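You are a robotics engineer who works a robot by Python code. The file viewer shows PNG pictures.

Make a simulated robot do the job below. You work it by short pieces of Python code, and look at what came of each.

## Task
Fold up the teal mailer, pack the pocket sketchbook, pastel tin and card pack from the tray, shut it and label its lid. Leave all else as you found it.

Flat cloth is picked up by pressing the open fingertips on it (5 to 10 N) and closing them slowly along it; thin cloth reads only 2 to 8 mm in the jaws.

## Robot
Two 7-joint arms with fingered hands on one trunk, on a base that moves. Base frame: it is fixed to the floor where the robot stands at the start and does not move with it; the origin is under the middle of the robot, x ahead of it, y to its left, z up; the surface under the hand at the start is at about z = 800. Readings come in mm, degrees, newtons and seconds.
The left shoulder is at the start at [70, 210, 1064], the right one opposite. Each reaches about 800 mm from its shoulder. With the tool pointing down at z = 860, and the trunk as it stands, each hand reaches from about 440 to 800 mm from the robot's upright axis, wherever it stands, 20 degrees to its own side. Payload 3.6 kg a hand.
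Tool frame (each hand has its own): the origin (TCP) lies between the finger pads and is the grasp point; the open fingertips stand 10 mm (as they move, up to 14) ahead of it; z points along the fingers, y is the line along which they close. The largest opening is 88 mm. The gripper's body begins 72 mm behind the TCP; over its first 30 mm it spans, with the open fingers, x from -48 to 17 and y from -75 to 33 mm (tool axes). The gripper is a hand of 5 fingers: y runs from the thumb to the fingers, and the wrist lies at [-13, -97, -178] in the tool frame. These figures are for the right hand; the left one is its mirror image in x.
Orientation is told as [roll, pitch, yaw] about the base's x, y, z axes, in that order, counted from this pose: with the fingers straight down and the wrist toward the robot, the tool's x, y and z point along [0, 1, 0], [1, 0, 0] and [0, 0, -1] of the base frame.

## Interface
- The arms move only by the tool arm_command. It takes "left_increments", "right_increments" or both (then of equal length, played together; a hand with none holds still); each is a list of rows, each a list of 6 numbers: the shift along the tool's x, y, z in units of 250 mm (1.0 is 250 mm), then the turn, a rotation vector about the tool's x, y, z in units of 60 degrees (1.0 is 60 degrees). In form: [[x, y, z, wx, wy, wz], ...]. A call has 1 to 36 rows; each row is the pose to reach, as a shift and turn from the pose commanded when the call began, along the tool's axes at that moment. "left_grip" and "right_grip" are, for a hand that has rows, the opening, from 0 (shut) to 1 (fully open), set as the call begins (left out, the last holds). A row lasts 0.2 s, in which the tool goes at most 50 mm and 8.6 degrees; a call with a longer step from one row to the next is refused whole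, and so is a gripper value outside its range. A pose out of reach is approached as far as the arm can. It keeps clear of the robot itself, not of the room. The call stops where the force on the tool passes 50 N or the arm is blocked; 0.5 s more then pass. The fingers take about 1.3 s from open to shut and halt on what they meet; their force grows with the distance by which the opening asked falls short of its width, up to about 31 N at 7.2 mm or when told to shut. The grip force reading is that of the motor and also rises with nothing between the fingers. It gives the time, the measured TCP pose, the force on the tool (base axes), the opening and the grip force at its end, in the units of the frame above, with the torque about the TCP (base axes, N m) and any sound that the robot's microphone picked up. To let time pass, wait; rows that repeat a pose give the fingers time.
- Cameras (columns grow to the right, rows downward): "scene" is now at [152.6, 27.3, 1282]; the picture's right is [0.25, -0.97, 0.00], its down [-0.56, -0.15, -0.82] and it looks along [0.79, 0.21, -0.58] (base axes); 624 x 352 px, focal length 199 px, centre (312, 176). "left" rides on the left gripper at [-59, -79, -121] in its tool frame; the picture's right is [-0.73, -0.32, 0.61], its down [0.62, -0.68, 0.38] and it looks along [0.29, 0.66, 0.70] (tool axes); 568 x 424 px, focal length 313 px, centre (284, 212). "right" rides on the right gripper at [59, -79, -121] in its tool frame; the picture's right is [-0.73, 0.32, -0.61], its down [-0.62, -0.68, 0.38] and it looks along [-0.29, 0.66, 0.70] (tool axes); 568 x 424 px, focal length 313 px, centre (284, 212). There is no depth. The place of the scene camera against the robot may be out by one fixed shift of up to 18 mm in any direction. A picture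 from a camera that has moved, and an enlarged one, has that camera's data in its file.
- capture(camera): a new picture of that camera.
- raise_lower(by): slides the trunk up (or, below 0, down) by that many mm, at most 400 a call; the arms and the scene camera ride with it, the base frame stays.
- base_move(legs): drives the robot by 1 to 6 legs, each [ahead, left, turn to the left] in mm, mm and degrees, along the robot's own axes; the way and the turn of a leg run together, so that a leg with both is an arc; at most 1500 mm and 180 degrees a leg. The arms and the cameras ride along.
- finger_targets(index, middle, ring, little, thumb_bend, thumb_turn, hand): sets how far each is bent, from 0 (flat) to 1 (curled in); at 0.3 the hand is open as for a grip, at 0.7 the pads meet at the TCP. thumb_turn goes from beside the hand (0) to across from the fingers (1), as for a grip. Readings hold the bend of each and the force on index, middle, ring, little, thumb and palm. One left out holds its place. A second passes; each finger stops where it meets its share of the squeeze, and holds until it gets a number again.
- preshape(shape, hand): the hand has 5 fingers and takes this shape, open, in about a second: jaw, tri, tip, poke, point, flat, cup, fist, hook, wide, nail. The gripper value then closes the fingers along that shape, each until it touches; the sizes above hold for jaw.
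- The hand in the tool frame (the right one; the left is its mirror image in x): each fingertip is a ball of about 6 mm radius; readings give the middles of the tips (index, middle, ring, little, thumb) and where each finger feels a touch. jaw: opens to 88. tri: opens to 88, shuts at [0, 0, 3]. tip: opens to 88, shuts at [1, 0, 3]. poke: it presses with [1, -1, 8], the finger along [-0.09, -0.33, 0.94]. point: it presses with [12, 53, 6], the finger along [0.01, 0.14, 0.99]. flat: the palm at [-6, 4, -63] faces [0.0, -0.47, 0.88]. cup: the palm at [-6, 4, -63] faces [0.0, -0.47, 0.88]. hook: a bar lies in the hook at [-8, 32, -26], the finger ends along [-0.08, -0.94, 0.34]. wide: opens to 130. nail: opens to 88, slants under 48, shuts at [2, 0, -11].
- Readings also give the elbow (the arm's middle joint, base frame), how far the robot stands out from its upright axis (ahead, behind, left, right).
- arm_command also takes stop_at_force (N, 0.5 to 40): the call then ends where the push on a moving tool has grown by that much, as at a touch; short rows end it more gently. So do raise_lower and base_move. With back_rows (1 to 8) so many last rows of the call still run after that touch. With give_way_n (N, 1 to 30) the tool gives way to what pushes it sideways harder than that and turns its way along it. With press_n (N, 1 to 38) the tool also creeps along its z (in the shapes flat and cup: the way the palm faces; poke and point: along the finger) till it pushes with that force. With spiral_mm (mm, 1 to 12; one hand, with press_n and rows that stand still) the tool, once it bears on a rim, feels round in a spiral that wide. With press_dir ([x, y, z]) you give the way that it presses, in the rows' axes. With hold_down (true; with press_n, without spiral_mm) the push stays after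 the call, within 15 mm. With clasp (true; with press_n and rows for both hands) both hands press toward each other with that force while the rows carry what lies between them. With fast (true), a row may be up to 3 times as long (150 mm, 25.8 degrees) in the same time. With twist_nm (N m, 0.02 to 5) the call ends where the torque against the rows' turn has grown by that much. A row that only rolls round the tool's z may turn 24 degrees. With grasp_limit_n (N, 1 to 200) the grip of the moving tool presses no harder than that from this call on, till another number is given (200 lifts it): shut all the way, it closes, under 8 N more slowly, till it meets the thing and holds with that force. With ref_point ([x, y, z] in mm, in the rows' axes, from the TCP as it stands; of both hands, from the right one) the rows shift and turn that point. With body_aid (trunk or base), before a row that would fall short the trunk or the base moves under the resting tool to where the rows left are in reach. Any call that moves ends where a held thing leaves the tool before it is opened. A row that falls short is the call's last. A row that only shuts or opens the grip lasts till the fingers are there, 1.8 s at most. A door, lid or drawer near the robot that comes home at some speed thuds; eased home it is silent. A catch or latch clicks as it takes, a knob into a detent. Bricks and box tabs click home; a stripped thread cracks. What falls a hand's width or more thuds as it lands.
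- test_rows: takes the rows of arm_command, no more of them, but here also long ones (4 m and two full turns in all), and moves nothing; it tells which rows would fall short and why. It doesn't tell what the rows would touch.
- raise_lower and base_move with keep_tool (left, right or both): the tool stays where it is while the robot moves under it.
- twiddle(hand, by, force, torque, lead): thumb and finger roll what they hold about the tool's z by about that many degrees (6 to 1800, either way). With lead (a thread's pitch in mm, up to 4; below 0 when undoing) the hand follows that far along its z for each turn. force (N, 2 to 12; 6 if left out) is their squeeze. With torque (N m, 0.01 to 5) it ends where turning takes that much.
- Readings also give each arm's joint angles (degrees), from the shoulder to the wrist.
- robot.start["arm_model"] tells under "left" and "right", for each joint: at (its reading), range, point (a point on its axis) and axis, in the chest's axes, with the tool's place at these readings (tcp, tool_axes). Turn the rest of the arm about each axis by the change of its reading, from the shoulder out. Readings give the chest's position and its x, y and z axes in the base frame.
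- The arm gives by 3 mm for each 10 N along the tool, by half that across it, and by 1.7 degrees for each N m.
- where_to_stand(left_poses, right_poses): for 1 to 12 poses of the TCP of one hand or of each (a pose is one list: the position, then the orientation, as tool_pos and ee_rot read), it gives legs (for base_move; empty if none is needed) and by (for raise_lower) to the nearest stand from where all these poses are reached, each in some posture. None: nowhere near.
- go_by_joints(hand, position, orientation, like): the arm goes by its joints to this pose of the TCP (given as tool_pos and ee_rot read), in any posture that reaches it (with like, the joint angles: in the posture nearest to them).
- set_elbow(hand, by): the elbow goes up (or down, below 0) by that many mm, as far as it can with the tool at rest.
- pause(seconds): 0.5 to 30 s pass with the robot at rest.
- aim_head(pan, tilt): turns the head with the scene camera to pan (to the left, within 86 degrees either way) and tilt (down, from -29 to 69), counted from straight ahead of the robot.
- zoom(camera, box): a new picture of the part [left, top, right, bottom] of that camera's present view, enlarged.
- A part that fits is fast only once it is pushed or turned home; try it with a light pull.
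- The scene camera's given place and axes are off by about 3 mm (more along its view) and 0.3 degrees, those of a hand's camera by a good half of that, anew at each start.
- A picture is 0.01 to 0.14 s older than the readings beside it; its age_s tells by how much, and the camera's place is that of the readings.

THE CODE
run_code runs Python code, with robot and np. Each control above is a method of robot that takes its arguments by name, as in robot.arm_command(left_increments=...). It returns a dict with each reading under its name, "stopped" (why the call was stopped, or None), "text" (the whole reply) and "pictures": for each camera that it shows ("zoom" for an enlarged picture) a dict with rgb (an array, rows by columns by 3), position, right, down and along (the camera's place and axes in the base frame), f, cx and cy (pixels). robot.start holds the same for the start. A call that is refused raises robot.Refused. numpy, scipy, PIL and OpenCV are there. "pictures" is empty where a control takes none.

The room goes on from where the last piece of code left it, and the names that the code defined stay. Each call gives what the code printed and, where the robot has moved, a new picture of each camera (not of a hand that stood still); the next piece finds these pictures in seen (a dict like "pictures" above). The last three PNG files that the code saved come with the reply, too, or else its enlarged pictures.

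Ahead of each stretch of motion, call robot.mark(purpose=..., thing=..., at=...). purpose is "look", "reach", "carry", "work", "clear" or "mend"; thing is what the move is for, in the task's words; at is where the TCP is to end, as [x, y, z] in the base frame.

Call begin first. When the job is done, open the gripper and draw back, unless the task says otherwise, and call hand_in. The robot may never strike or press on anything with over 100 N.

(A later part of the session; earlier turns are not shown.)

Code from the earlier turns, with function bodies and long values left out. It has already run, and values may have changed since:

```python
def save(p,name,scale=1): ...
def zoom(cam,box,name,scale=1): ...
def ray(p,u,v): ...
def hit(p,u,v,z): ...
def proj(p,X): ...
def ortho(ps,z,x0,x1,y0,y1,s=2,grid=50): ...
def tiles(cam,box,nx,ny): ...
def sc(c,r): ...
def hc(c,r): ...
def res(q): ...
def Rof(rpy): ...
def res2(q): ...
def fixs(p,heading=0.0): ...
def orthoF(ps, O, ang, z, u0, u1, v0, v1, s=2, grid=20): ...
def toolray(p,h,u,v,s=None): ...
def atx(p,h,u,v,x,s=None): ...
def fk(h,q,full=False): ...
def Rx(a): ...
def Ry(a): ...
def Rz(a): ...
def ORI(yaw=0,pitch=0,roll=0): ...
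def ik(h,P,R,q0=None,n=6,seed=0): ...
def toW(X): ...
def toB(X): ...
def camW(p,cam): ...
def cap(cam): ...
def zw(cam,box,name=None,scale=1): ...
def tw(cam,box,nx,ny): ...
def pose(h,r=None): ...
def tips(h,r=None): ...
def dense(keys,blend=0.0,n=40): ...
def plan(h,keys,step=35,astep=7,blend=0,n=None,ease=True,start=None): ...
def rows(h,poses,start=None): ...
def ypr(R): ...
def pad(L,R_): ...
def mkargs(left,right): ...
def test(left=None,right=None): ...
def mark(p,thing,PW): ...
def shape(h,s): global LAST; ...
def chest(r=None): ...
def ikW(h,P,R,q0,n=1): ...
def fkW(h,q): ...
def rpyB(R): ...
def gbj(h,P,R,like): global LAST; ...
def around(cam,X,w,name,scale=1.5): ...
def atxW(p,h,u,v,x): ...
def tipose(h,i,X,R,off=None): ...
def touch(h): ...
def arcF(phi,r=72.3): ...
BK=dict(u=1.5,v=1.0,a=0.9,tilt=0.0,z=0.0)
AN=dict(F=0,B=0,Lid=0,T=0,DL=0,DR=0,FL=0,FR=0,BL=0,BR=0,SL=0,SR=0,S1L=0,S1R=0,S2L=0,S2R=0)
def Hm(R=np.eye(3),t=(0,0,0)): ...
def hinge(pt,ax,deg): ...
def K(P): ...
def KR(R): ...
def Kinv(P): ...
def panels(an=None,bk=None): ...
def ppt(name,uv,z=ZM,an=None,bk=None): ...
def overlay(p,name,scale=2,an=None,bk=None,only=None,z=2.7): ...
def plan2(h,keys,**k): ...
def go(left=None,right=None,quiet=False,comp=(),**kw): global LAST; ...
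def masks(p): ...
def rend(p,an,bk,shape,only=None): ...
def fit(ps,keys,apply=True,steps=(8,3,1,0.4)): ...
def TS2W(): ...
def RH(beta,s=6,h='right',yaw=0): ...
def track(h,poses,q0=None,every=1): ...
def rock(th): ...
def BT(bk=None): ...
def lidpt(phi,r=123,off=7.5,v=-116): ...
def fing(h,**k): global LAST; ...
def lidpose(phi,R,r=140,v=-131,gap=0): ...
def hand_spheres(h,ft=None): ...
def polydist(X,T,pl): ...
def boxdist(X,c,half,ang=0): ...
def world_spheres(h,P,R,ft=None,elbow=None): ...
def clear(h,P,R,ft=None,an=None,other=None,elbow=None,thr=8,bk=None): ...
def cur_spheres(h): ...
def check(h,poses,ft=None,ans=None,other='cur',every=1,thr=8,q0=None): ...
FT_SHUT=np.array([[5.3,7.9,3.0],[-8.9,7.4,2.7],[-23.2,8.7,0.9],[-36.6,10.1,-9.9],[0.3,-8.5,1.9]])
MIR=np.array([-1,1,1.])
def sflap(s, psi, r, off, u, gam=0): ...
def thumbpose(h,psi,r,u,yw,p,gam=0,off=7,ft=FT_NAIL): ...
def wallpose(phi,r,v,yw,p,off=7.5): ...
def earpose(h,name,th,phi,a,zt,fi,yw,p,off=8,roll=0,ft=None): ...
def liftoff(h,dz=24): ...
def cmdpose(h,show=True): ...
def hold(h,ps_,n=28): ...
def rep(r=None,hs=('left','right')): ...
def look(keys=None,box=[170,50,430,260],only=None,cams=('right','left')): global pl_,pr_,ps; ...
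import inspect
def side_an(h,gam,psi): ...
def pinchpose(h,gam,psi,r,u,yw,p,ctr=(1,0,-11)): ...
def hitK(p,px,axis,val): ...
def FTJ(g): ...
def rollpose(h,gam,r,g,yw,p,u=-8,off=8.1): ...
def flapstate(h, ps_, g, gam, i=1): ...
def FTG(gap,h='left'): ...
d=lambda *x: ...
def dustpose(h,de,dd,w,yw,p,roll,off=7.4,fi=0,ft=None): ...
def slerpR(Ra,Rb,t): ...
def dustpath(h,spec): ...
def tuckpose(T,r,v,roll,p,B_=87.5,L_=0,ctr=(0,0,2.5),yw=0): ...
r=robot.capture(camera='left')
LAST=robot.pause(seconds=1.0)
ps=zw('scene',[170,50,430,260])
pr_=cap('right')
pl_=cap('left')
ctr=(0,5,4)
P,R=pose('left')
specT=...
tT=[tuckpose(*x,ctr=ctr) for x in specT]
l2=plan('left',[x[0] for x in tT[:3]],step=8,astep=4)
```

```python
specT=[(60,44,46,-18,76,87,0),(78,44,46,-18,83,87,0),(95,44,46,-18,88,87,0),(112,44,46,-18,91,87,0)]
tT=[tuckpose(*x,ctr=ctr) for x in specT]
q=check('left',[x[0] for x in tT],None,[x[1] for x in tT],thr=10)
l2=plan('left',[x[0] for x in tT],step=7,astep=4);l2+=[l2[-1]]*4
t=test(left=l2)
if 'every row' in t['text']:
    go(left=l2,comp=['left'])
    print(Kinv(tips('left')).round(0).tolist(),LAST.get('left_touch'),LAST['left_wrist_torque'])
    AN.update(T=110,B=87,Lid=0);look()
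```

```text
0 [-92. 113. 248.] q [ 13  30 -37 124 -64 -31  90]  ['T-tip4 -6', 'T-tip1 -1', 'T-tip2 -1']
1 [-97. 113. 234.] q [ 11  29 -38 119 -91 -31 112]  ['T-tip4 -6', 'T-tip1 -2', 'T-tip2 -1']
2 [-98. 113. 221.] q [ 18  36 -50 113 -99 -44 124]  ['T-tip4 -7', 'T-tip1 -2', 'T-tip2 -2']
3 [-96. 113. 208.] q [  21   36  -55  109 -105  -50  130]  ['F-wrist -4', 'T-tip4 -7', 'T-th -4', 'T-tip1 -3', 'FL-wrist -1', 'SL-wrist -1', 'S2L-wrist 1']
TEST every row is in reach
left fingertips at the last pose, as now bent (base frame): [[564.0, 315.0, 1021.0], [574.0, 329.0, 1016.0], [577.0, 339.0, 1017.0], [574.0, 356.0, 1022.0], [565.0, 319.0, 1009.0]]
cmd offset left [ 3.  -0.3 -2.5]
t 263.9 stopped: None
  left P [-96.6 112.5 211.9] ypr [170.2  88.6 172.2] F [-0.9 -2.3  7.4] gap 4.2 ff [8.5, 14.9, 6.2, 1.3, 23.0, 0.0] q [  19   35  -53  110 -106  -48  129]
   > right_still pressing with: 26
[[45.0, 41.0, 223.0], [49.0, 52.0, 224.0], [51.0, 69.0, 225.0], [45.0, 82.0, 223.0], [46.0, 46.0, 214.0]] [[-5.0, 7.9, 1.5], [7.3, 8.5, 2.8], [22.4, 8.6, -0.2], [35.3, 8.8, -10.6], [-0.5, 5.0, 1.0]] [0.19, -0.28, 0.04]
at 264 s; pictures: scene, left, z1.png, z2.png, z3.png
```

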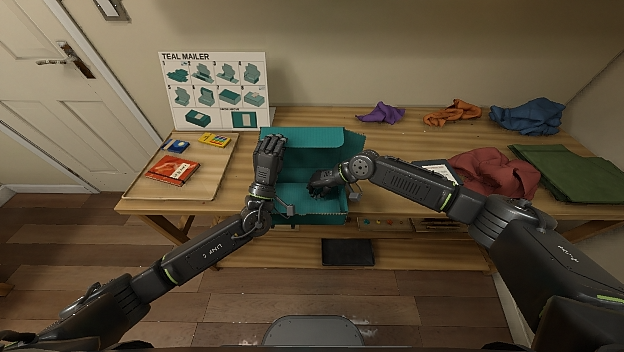

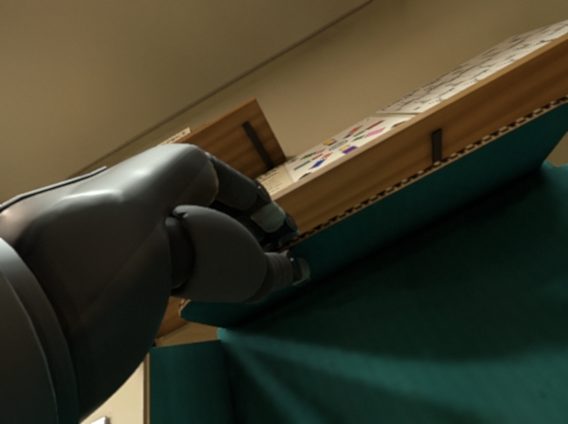

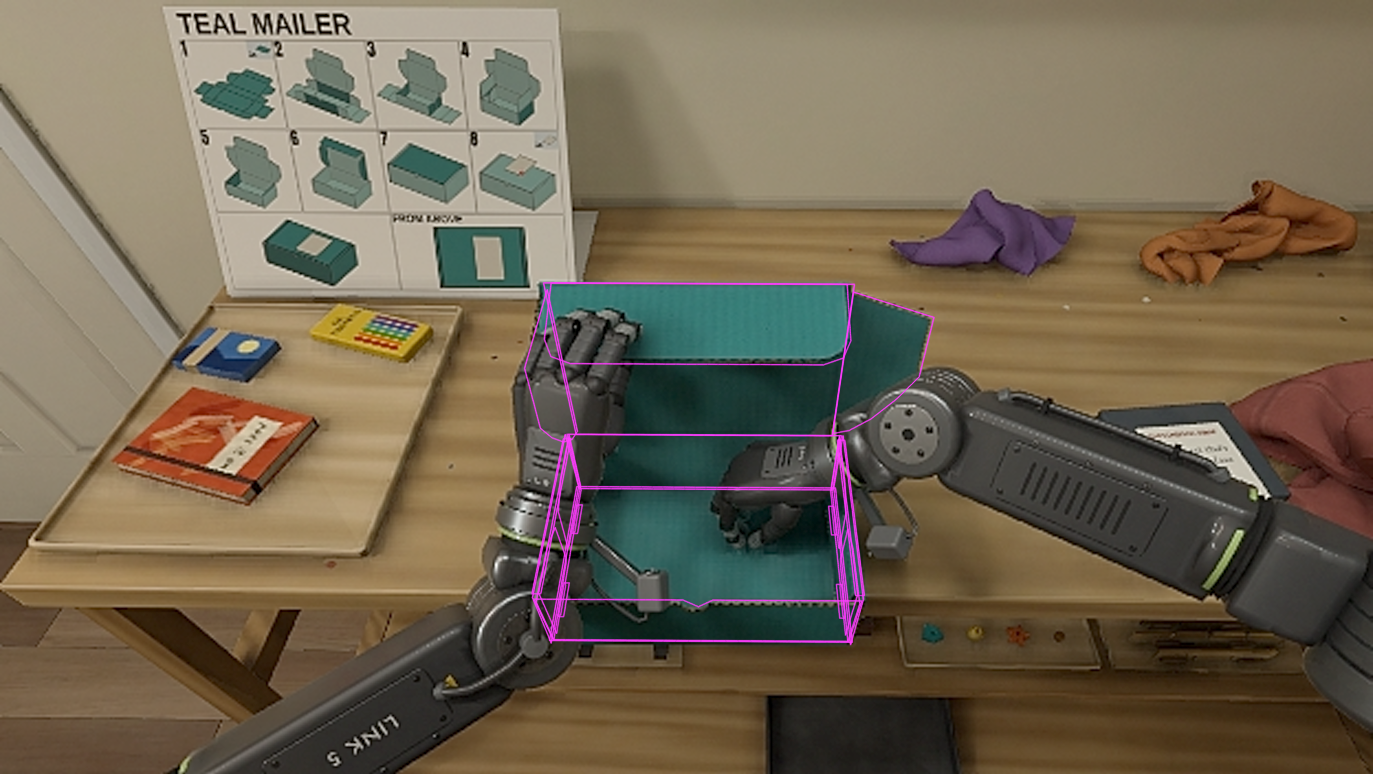

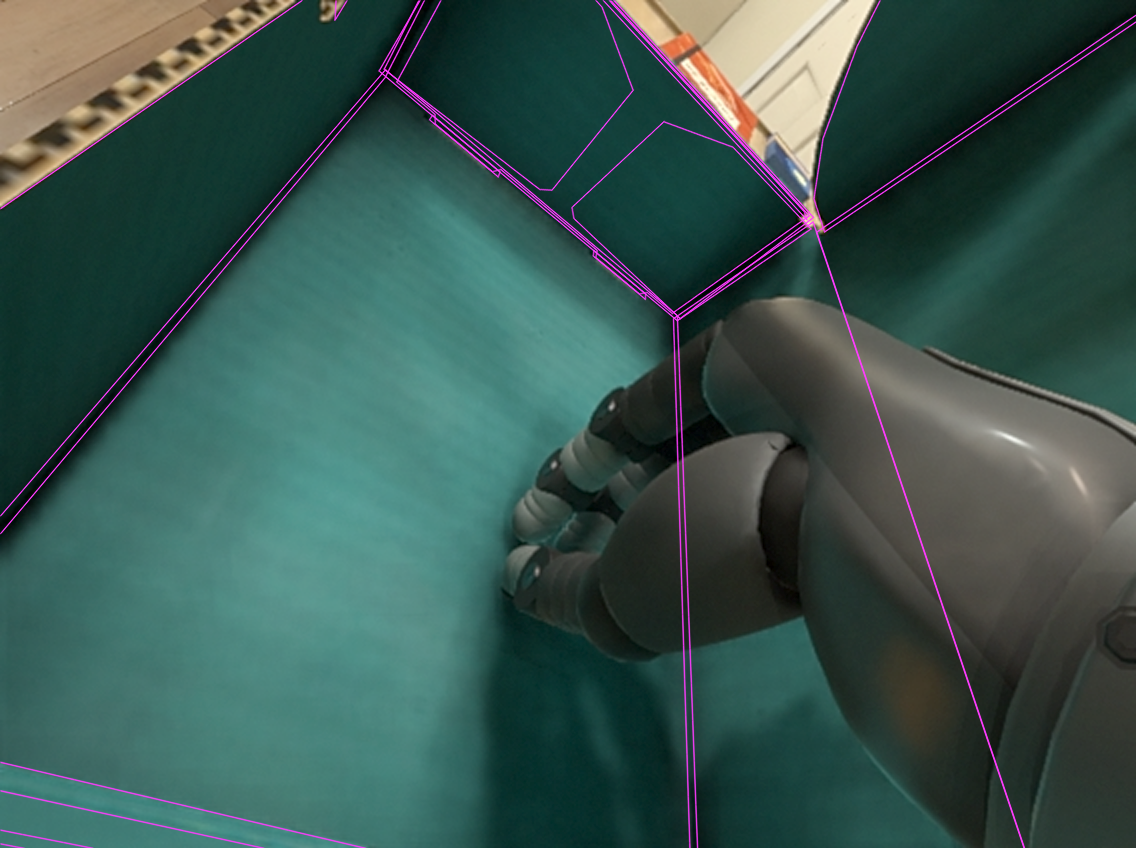

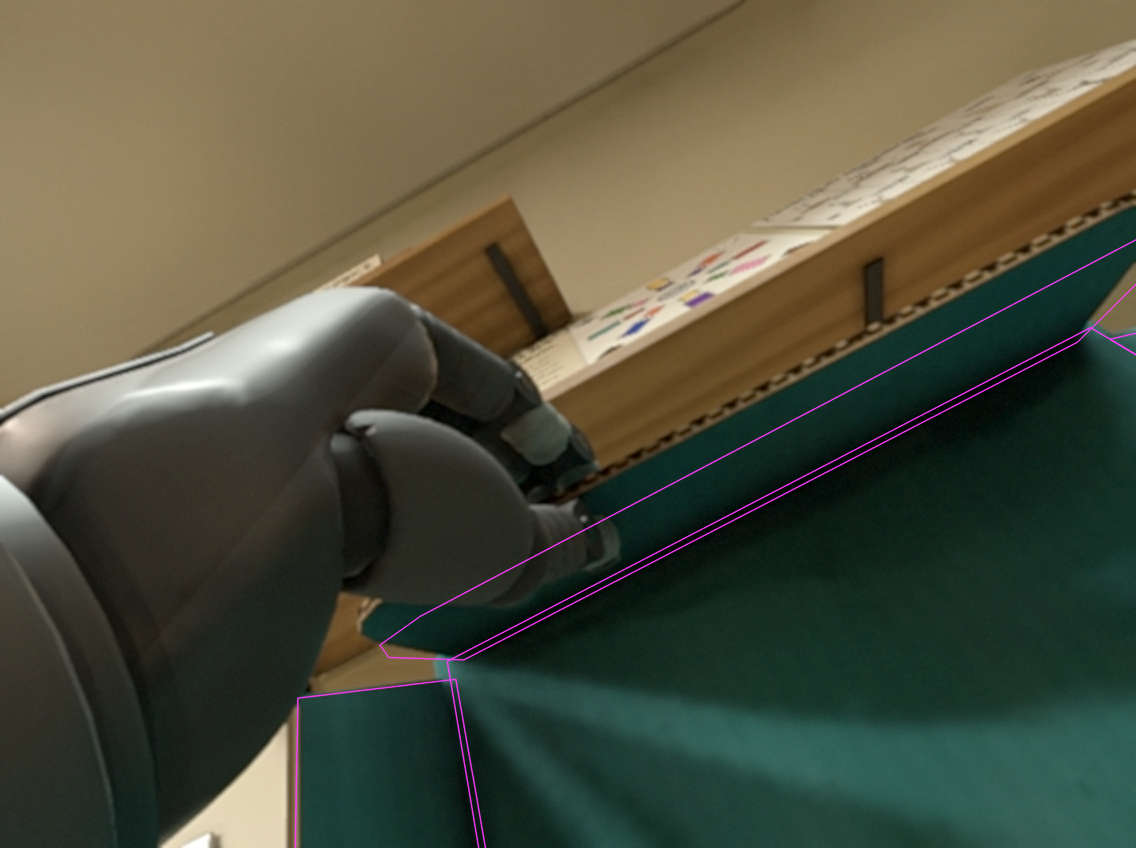

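```python
AN.update(T=55,B=87,Lid=0)
P,R=pose('left')
RHL=KR(ORI(-22,11));PHL=K([22,50,2.7+6.8])-RHL@(FT_SHUT*MIR)[4]
a1=(K([10,42,214]),KR(ORI(0,80,-18)));a2=(K([2,38,172]),KR(ORI(-6,62,-12)))
lA=[(P+d(0,0,3),R)]*2+plan('left',[a1,a2],start=(P+d(0,0,3),R),blend=12,step=22)
lB=plan('left',[(K([12,42,110]),KR(ORI(-15,36,-5))),(PHL+[0,0,45],RHL),(PHL+[0,0,3],RHL)],start=a2,blend=20,step=30)
q=check('left',lA[2:],FTG(44),thr=8);q=check('left',lB,FTG(14),thr=8,q0=q,other=None)
specDR=[(0,48,75,12,10,50,13),(0,48,43,12,10,50,12)]
dR=[dustpose('right',*x) for x in specDR]
Pr,Rr=pose('right');lo,st=liftoff('right',26);Rd=dR[0][0][1]
rA=[cmdpose('right')]*(len(lA)-3)+lo+[st]
k=[(Pr+d(-8,-12,76),Rr),(K([0,-125,112]),slerpR(Rr,Rd,0.25)),(K([10,-180,114]),slerpR(Rr,Rd,0.55)),(dR[0][0][0]+d(-22,-14,0),slerpR(Rr,Rd,0.85)),(dR[0][0][0]+d(0,-8,0),Rd),dR[1][0]]
rB=plan('right',k,start=st,blend=14,step=32)
q=check('right',rB,FTG(35,'right'),thr=8,other=None)
print(len(lA),len(lB),len(rB))
for i in range(len(lB)):
    o=world_spheres('right',*rB[i],FTG(35,'right'));print(i,[c for c in clear('left',*lB[i],FTG(30),other=o) if 'OTHER' in c],end=' ')
t=test(left=lA+lB);t=test(right=lo+[st]+rB)
```

```text
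0 [-106.  111.  215.] q [  17   36  -51  114 -101  -46  124]  []
1 [-124.  109.  214.] q [ 10  34 -44 121 -92 -39 114]  []
2 [-133.  107.  206.] q [  4  31 -39 125 -82 -33 102]  []
3 [-135.  106.  192.] q [ -1  26 -33 127 -68 -27  86]  []
4 [-138.  105.  178.] q [  0  27 -34 129 -55 -30  75]  []
5 [-139.  104.  172.] q [  0  28 -35 129 -49 -32  71]  []
0 [-138.  105.  163.] q [  1  28 -35 130 -42 -34  65]  []
1 [-135.  106.  148.] q [  2  28 -34 130 -28 -38  54]  []
2 [-133.  107.  132.] q [  4  28 -33 130 -17 -42  45]  []
3 [-130.  108.  116.] q [  6  28 -33 129  -8 -48  40]  []
4 [-126.  109.  102.] q [ 12  31 -37 127  -2 -54  41]  []
5 [-122.  110.   88.] q [ 24  38 -47 124   4 -58  47]  []
6 [-117.  112.   75.] q [ 41  44 -64 121  11 -59  57]  []
7 [-113.  113.   58.] q [ 59  45 -84 116  20 -57  65]  []
8 [-112.  113.   29.] q [ 53  43 -81 112  19 -55  61]  []
9 [-112.  113.   16.] q [ 50  42 -79 111  17 -54  60]  ['base-tip4 2', 'base-tip0 6', 'base-tip1 7', 'table-tip4 4']
cmd offset right [ -0.3  -0.4 -13.9]
0 [-128.   21.   58.] q [ 62  36 -79  96  88 -45 -30]  []
1 [-133.   11.   88.] q [ 66  39 -80 100  90 -46 -27]  []
2 [-136.  -10.   98.] q [ 63  44 -76 104  90 -45 -23]  []
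3 [-138.  -32.  104.] q [ 59  49 -71 107  90 -43 -19]  []
4 [-140.  -53.  110.] q [ 54  53 -66 109  90 -41 -16]  []
5 [-139.  -69.  112.] q [ 48  56 -60 110  90 -40 -12]  []
6 [-136.  -82.  113.] q [ 43  57 -55 111  89 -38  -8]  []
7 [-133.  -96.  113.] q [ 37  59 -49 112  87 -36  -3]  []
8 [-131. -109.  114.] q [ 31  60 -44 113  86 -33   2]  []
9 [-123. -118.  114.] q [ 28  60 -42 112  82 -31   9]  []
10 [-113. -123.  115.] q [ 28  61 -42 112  78 -27  19]  []
11 [-102. -128.  115.] q [ 29  61 -44 111  71 -24  31]  []
12 [ -92. -134.  116.] q [ 28  61 -44 111  62 -23  44]  []
13 [ -81. -134.  116.] q [ 25  58 -40 111  53 -25  57]  []
14 [ -70. -131.  116.] q [ 22  53 -34 111  44 -30  66]  []
15 [ -66. -104.  116.] q [ 22  47 -34 112  36 -35  73]  ['DR-tip0 6', 'DR-f0 8']
16 [-67. -90. 116.] q [ 23  45 -35 112  33 -37  75]  ['DR-f0 3', 'DR-tip0 5', 'DR-tip1 7']
8 10 17
0 [] 1 [] 2 [] 3 [] 4 [] 5 [] 6 [] 7 [] 8 [] 9 [] TEST every row is in reach
left fingertips at the last pose, as now bent (base frame): [[551.0, 314.0, 813.0], [560.0, 323.0, 812.0], [569.0, 335.0, 816.0], [574.0, 347.0, 824.0], [547.0, 323.0, 811.0]]
TEST every row is in reach
right fingertips at the last pose, as now bent (base frame): [[547.0, 119.0, 906.0], [546.0, 110.0, 895.0], [542.0, 99.0, 887.0], [537.0, 84.0, 884.0], [535.0, 121.0, 901.0]]
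at 264 s; pictures: scene
```

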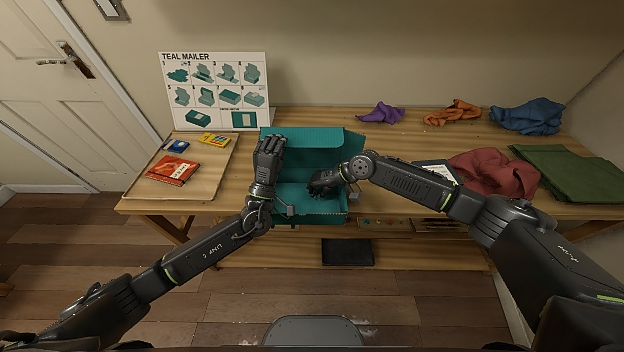

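```python
mark('clear','mailer tuck flap',a2[0])
go(left=lA,right=rA,left_grip=0.5,comp=['left','right'])
rB=plan('right',k[:-1],blend=14,step=32)
lB=plan('left',[(K([12,42,110]),KR(ORI(-15,36,-5))),(PHL+[0,0,45],RHL),(PHL+[0,0,3],RHL)],blend=20,step=30,n=len(rB))
mark('reach','mailer right dust flap',dR[1][0][0])
go(left=lB,right=rB,left_grip=0.05,right_grip=0.4)
hold('left',(PHL,RHL),26)
ps=zw('scene',[170,50,430,260]);pr_=cap('right');pl_=cap('left');fit([ps,pr_],['u','v','a','B','T'])
overlay(ps,'z1.png',2.2);overlay(pr_,'z2.png',2);overlay(pl_,'z3.png',2)
```

```text
cmd offset left [ 1.4  0.3 -4. ]
cmd offset right [ -0.3  -0.4 -13.9]
t 266.1 stopped: None
  left P [-139.4  103.9  173.5] ypr [ -5.4  61.5 -12.2] F [-0.6  0.8  2.6] gap 44.5 ff [0.1, 2.2, 0.1, 0.1, 0.0, 0.1] q [ 11  39 -49 131 -54 -45  84]
  right P [-125.5   25.5   41.4] ypr [79.5  7.8 -0.1] F [-1.  -0.3  0.6] gap 3.9 ff [0.1, 0.0, 0.0, 0.1, 0.0, 0.1] q [ 56  34 -73  95  83 -49 -31]
t 270.5 stopped: None
  left P [-111.6  112.1   14.3] ypr [-21.7  11.   -0.4] F [ 0.1 -0.6  4.2] gap 4.3 ff [0.1, 0.1, 0.1, 0.1, 4.1, 0.0] q [ 38  40 -64 112  17 -58  49]
  right P [ -64.7 -130.1  114.6] ypr [-11.7  10.   49.9] F [-0.8 -0.2 -0.1] gap 32.9 ff [0.1, 0.0, 0.0, 0.0, 0.0, 0.1] q [ 23  54 -37 112  39 -30  75]
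t 271.9 stopped: None
  left P [-114.3  113.6   12.7] ypr [-21.9  11.    0.1] F [-5.   2.7 25.1] gap 5.8 ff [0.0, 0.1, 0.0, 0.0, 24.8, 0.1] q [ 38  39 -64 112  16 -57  49]
   > left_still pressing with: 26
[23.2 49.5 11.4]
fit {'u': -140.0, 'v': 66.0, 'a': -0.3, 'B': 87.1, 'T': 65.8} cost 3300
at 272 s; pictures: scene, right, left, z1.png, z2.png, z3.png
```

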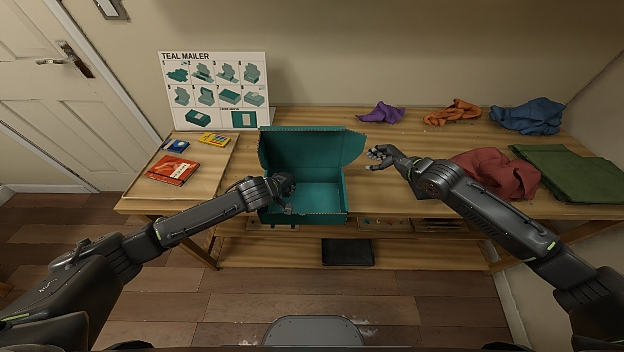

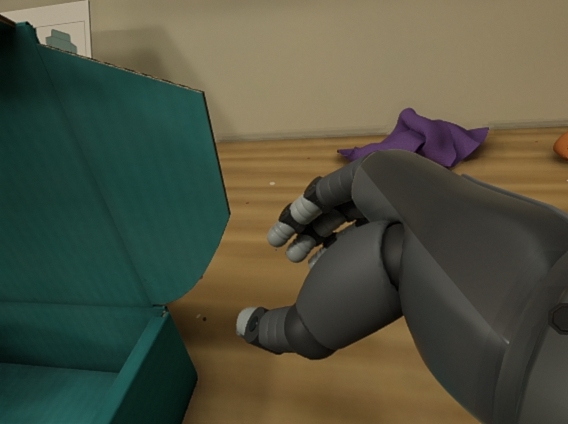

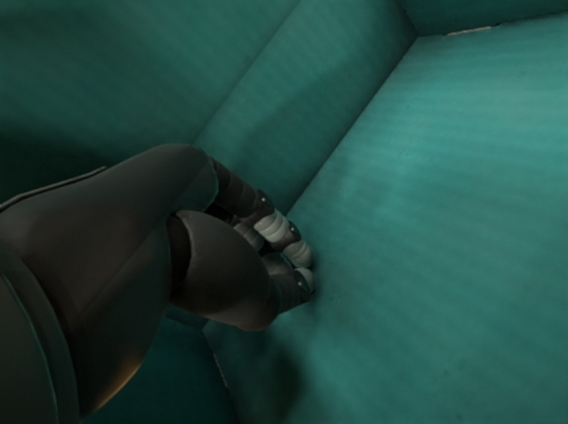

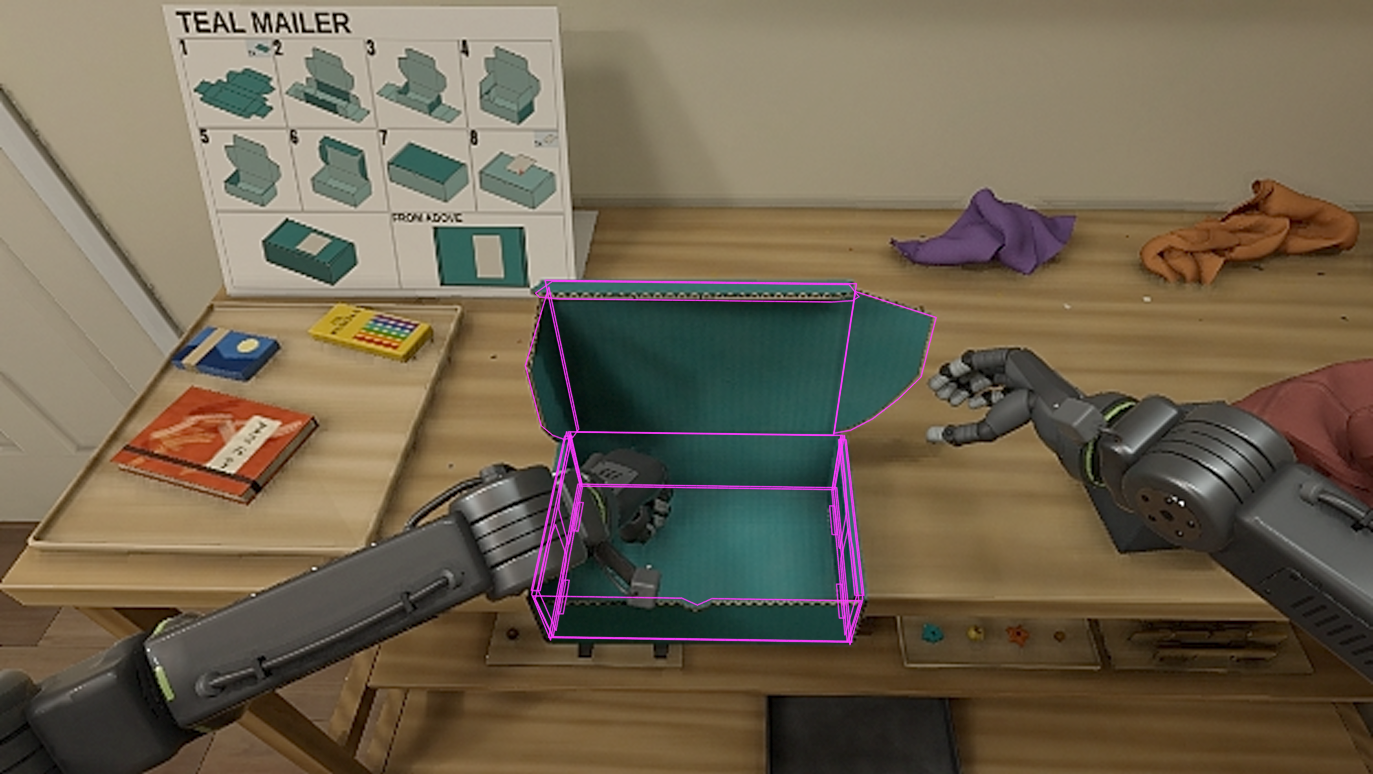

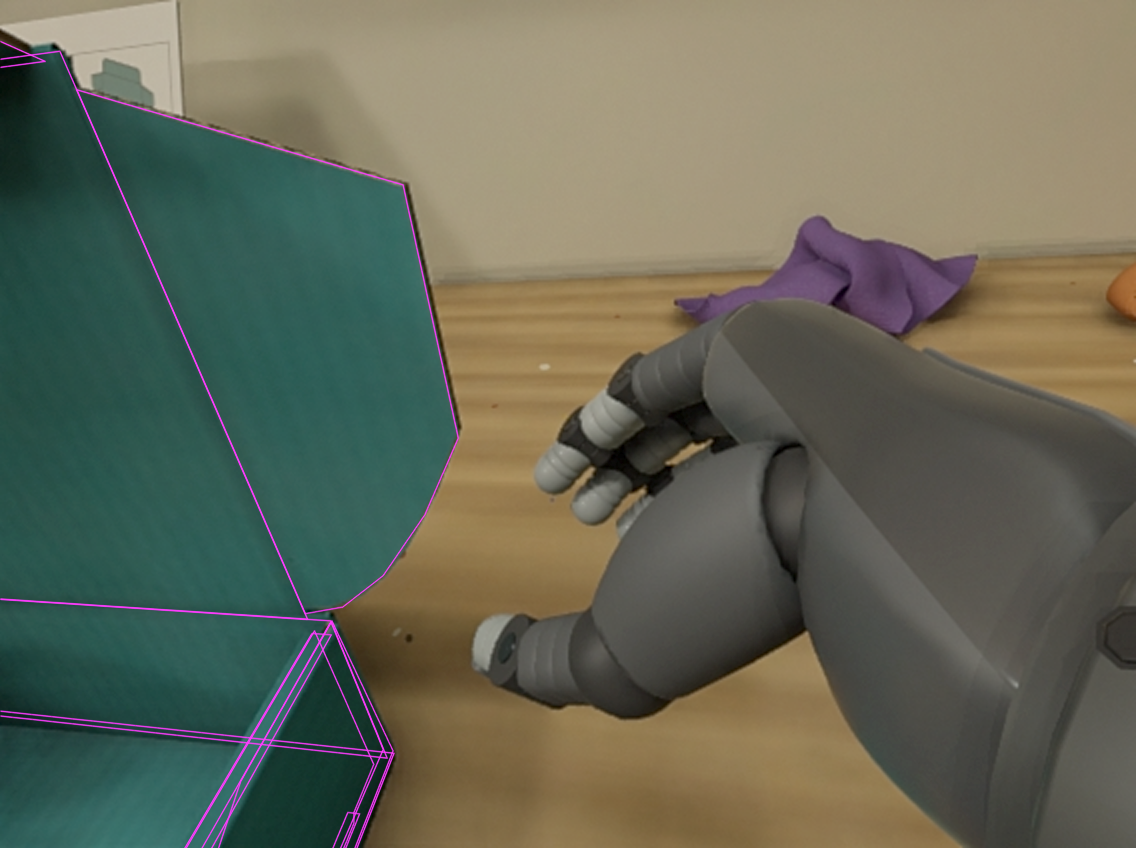

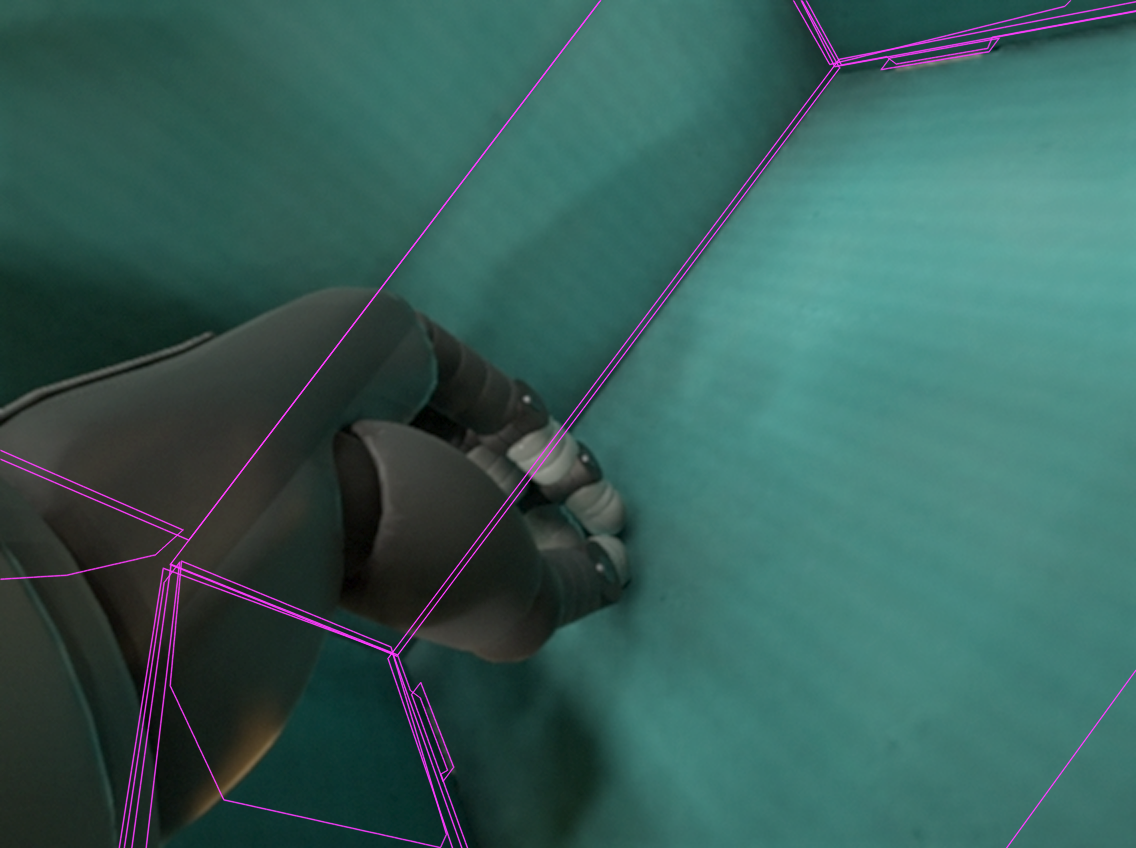

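```python
AN.update(T=64);BK['u']=-140.7
spec=[(0,48,43,12,10,50,88,0),(8,48,43,13,10,50,90.5,2),(23,49,43,16,10,50,90.7,5.5),(40,50,44,19,10,50,90.7,6),(60,52,45,21,10,50,90.5,5),(80,54,46,23,10,50,90,4),(100,56,47,26,10,50,88.5,2),(120,58,47,30,10,50,87,0),(138,60,48,33,10,50,86,-1),(152,62,48,35,10,50,85.5,-1),(160,62,48,35,10,50,85.5,-1)]
dR2=dustpath('right',spec);pre=dustpose('right',0,48,43,12,10,50,12)[0]
r1=plan('right',[pre],step=18)+plan('right',[x[0] for x in dR2],start=pre,step=9,astep=4);r1+=[r1[-1]]*4
q=check('right',[x[0] for x in dR2],FTG(35,'right'),[x[1] for x in dR2],thr=5)
print(len(r1));t=test(right=r1)
if 'every row' in t['text']:
    mark('work','mailer right dust flap',r1[-1][0])
    go(right=r1);AN.update(DR=158,B=86,Lid=0);look()
```

```text
0 [-75. -91. 117.] q [ 21  46 -35 114  31 -37  77]  ['DR-f0 -1', 'DR-tip0 0', 'DR-tip1 3']
1 [-88. -91. 117.] q [ 18  46 -32 118  28 -39  79]  ['DR-tip0 0', 'DR-f0 2', 'DR-tip1 3']
2 [-103.  -88.  117.] q [ 13  44 -30 122  21 -43  83]  ['DR-tip0 0', 'DR-tip1 4', 'DR-f0 4']
3 [-116.  -83.  116.] q [ 10  41 -28 126  14 -47  86]  ['DR-tip0 0']
4 [-127.  -72.  117.] q [  8  38 -28 129   9 -51  87]  ['DR-tip0 0']
5 [-134.  -58.  120.] q [  6  33 -28 131   4 -56  86]  ['DR-tip0 0']
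6 [-132.  -41.  125.] q [  5  23 -27 131  -1 -61  82]  ['DR-tip0 0']
7 [-123.  -23.  129.] q [  4  12 -26 129  -9 -64  77]  ['DR-tip0 0']
8 [-112.   -8.  132.] q [  5   6 -27 126 -15 -66  77]  ['DR-tip0 0']
9 [-102.    1.  133.] q [  7   3 -28 123 -19 -66  78]  ['DR-tip0 0']
10 [-96.   5. 133.] q [  8   3 -29 122 -19 -66  79]  ['DR-tip0 0']
27
TEST every row is in reach
right fingertips at the last pose, as now bent (base frame): [[555.0, 202.0, 939.0], [549.0, 195.0, 928.0], [542.0, 186.0, 920.0], [532.0, 174.0, 917.0], [523.0, 235.0, 927.0]]
t 278.7 stopped: None
  right P [-92.5   4.5 131.5] ypr [-35.4   9.7  50.4] F [-0.9  0.5  0.1] gap 34.2 ff [1.1, 0.0, 0.0, 0.0, 0.0, 0.1] q [ 16  16 -39 122 -17 -70  95]
   > left_still pressing with: 26
at 279 s; pictures: scene, right, z1.png, z2.png, z3.png
```

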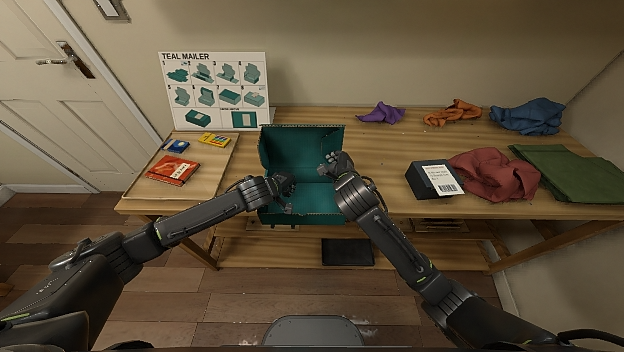

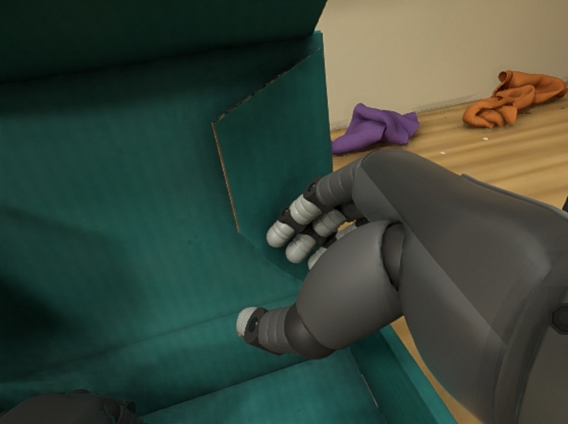

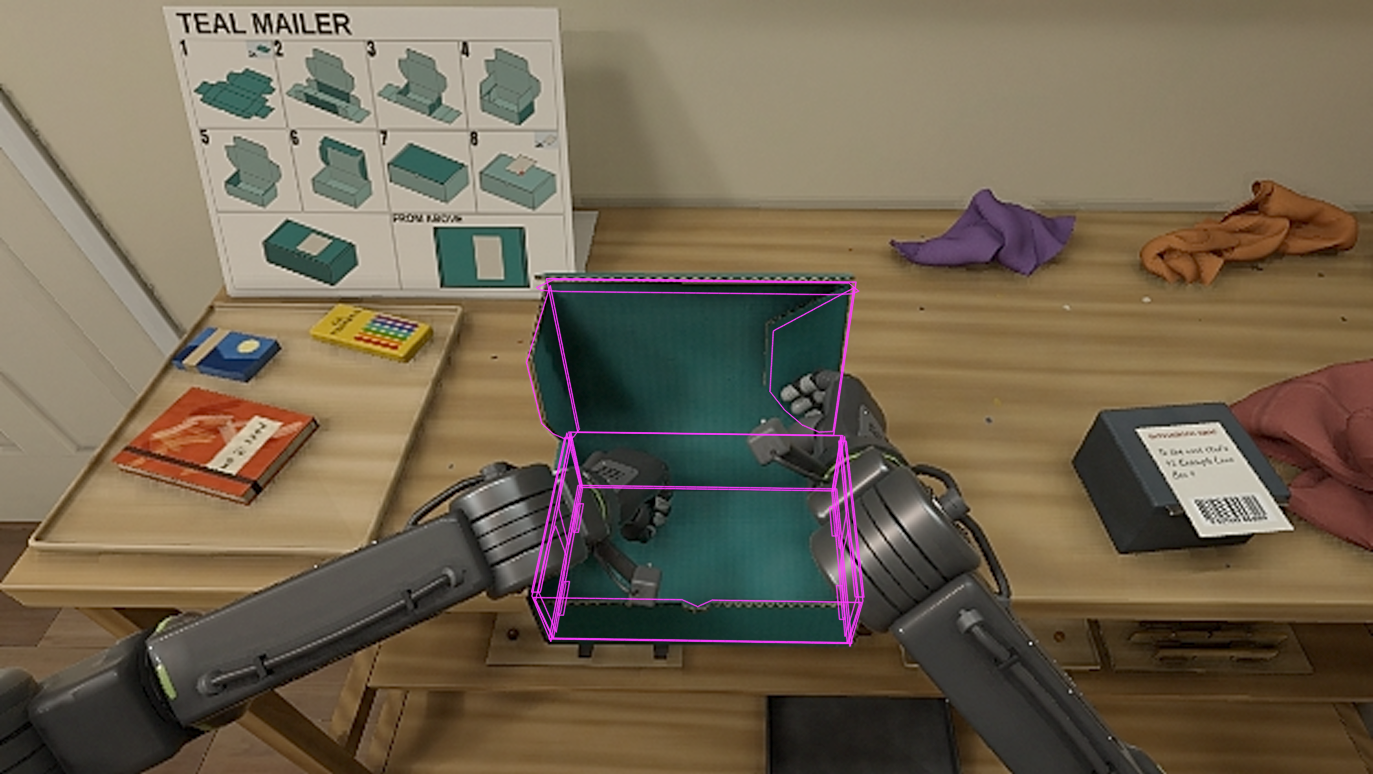

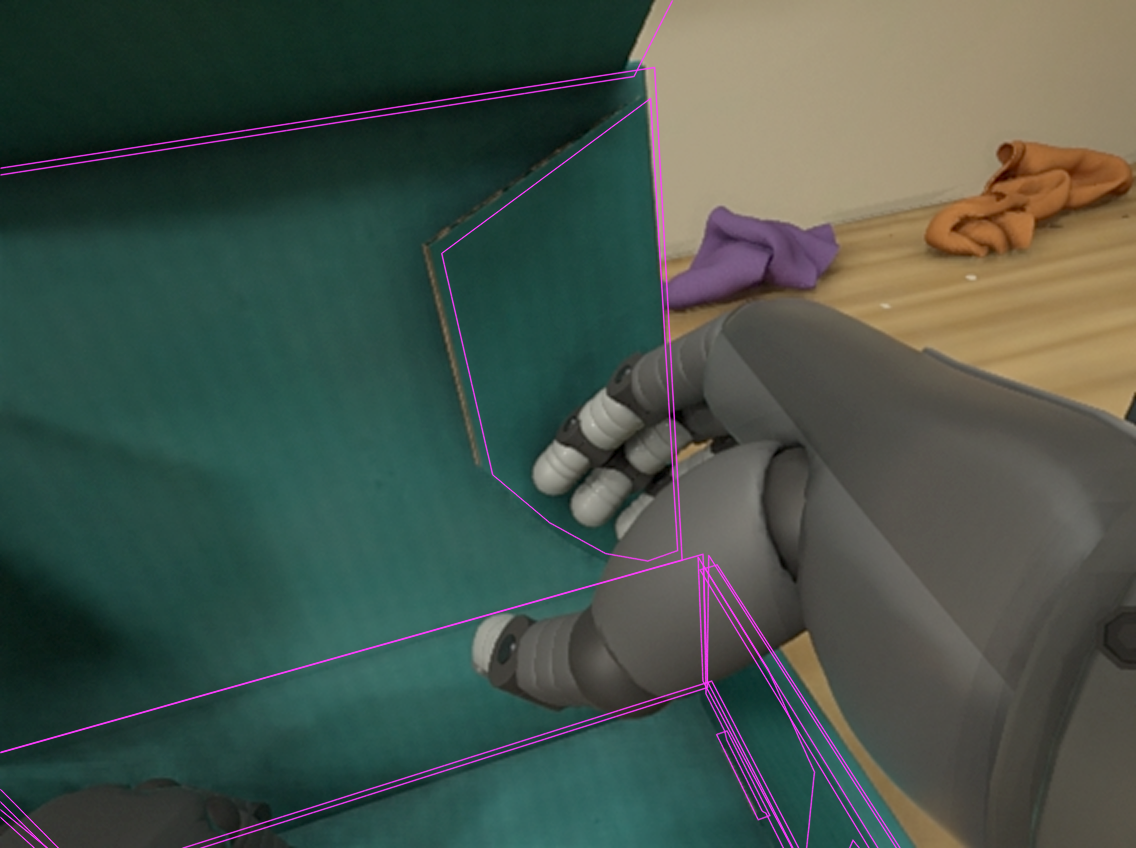

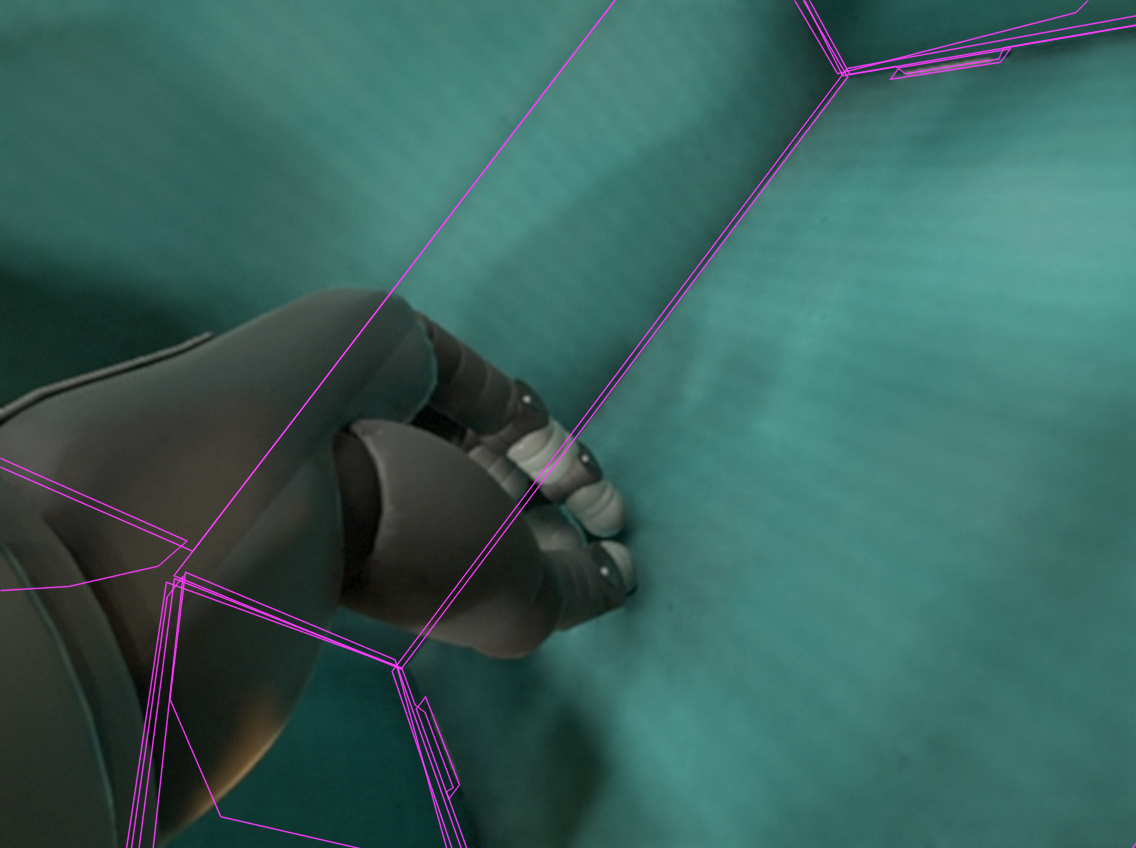

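```python
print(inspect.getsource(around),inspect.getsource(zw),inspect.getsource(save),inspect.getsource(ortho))
def aroundp(cam,X,w,name):
    p=cap(cam);c=proj(p,X);dist=(np.array(X)-p['position'])@p['along'];hw=w*p['f']/dist;H,Wd=p['rgb'].shape[:2];hh=hw*H/Wd
    z=zw(cam,[float(c[0]-hw),float(c[1]-hh),float(c[0]+hw),float(c[1]+hh)]);save(z['rgb'],name,2);return z
ZB=aroundp('scene',[-18,545,10],150,'z1.png');ZT=aroundp('scene',[150,450,10],105,'z2.png');ZC=aroundp('scene',[108,590,10],105,'z3.png')
print(ZB['position'],ZB['f'],ZB['rgb'].shape)
for n in ('VS0','VS1','VL1'):
    v=globals()[n];print(n,type(v),(v['position'] if isinstance(v,dict) else [x['position'].round(0) for x in v][:2]),(v['f'] if isinstance(v,dict) else [round(x['f']) for x in v]))
```

```text
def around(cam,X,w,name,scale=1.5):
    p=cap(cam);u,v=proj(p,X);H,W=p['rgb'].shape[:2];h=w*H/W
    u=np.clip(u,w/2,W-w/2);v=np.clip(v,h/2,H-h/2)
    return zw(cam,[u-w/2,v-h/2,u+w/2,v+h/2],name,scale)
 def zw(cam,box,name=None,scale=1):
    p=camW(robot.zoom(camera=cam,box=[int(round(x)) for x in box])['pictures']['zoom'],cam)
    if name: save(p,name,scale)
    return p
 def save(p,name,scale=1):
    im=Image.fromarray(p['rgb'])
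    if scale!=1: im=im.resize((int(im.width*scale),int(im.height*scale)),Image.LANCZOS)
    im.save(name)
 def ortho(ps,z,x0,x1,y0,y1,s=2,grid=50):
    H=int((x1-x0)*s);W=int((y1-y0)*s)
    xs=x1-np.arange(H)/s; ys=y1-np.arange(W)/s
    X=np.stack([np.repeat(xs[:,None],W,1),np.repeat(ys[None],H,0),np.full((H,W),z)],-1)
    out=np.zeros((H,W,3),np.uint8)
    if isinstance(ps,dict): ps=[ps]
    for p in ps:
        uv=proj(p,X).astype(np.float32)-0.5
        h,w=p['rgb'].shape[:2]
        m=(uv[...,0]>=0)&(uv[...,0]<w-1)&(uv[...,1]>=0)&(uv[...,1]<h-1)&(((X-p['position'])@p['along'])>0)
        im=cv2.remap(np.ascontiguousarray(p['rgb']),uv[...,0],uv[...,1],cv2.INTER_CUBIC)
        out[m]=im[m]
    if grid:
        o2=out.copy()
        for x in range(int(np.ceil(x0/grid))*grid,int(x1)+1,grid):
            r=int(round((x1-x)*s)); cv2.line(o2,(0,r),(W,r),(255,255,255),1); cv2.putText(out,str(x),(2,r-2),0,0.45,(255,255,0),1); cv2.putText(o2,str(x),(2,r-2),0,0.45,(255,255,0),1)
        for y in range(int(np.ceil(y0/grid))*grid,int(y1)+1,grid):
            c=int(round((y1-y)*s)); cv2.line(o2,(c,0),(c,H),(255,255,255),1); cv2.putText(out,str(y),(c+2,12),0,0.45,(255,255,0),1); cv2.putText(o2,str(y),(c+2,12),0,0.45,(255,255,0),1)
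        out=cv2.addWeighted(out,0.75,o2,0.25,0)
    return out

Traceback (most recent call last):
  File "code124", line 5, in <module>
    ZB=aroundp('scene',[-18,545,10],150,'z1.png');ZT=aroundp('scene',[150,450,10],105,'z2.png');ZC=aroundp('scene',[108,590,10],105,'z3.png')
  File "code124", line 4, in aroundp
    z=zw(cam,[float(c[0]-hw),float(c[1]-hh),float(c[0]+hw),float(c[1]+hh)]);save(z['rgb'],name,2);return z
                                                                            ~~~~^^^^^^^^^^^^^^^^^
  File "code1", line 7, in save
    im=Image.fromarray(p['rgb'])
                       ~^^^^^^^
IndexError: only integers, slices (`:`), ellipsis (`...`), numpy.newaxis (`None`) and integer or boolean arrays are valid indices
at 279 s; pictures: 603_zoom.png
```

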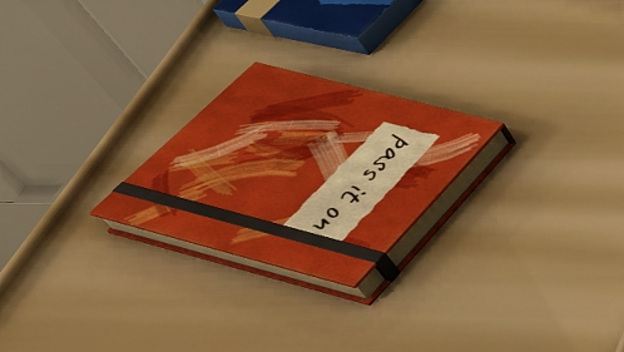

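```python
def aroundp(cam,X,w,name):
    p=cap(cam);c=proj(p,X);dist=(np.array(X)-p['position'])@p['along'];hw=w*p['f']/dist;H,Wd=p['rgb'].shape[:2];hh=hw*H/Wd
    return zw(cam,[float(c[0]-hw),float(c[1]-hh),float(c[0]+hw),float(c[1]+hh)],name,2)
ZB=aroundp('scene',[-18,545,10],150,'z1.png');ZT=aroundp('scene',[150,450,10],105,'z2.png');ZC=aroundp('scene',[108,590,10],105,'z3.png')
print(ZB['position'],ZB['f'],ZB['rgb'].shape)
for n in ('VS0','VS1','VL1'):
    v=globals()[n];print(n,type(v),(v['position'] if isinstance(v,dict) else [x['position'].round(0) for x in v][:2]),(v['f'] if isinstance(v,dict) else [round(x['f']) for x in v]))
```

```text
[-488.50518729   40.17187885  550.48291098] 1495.0 (352, 624, 3)
VS0 <class 'list'> [array([-426., -268.,  473.]), array([-426., -268.,  473.])] [199, 1045, 1029, 1045, 1045, 1029, 1045, 1045, 1029, 1045]
VS1 <class 'list'> [array([-359.,   10.,  549.]), array([-359.,   10.,  549.])] [199, 946, 946, 946, 946, 946, 946, 946, 946, 946, 946]
VL1 <class 'list'> [array([-141.,  331.,  425.]), array([-141.,  331.,  425.])] [313, 928, 909, 928, 928, 909, 928]
at 279 s; pictures: z1.png, z2.png, z3.png
```

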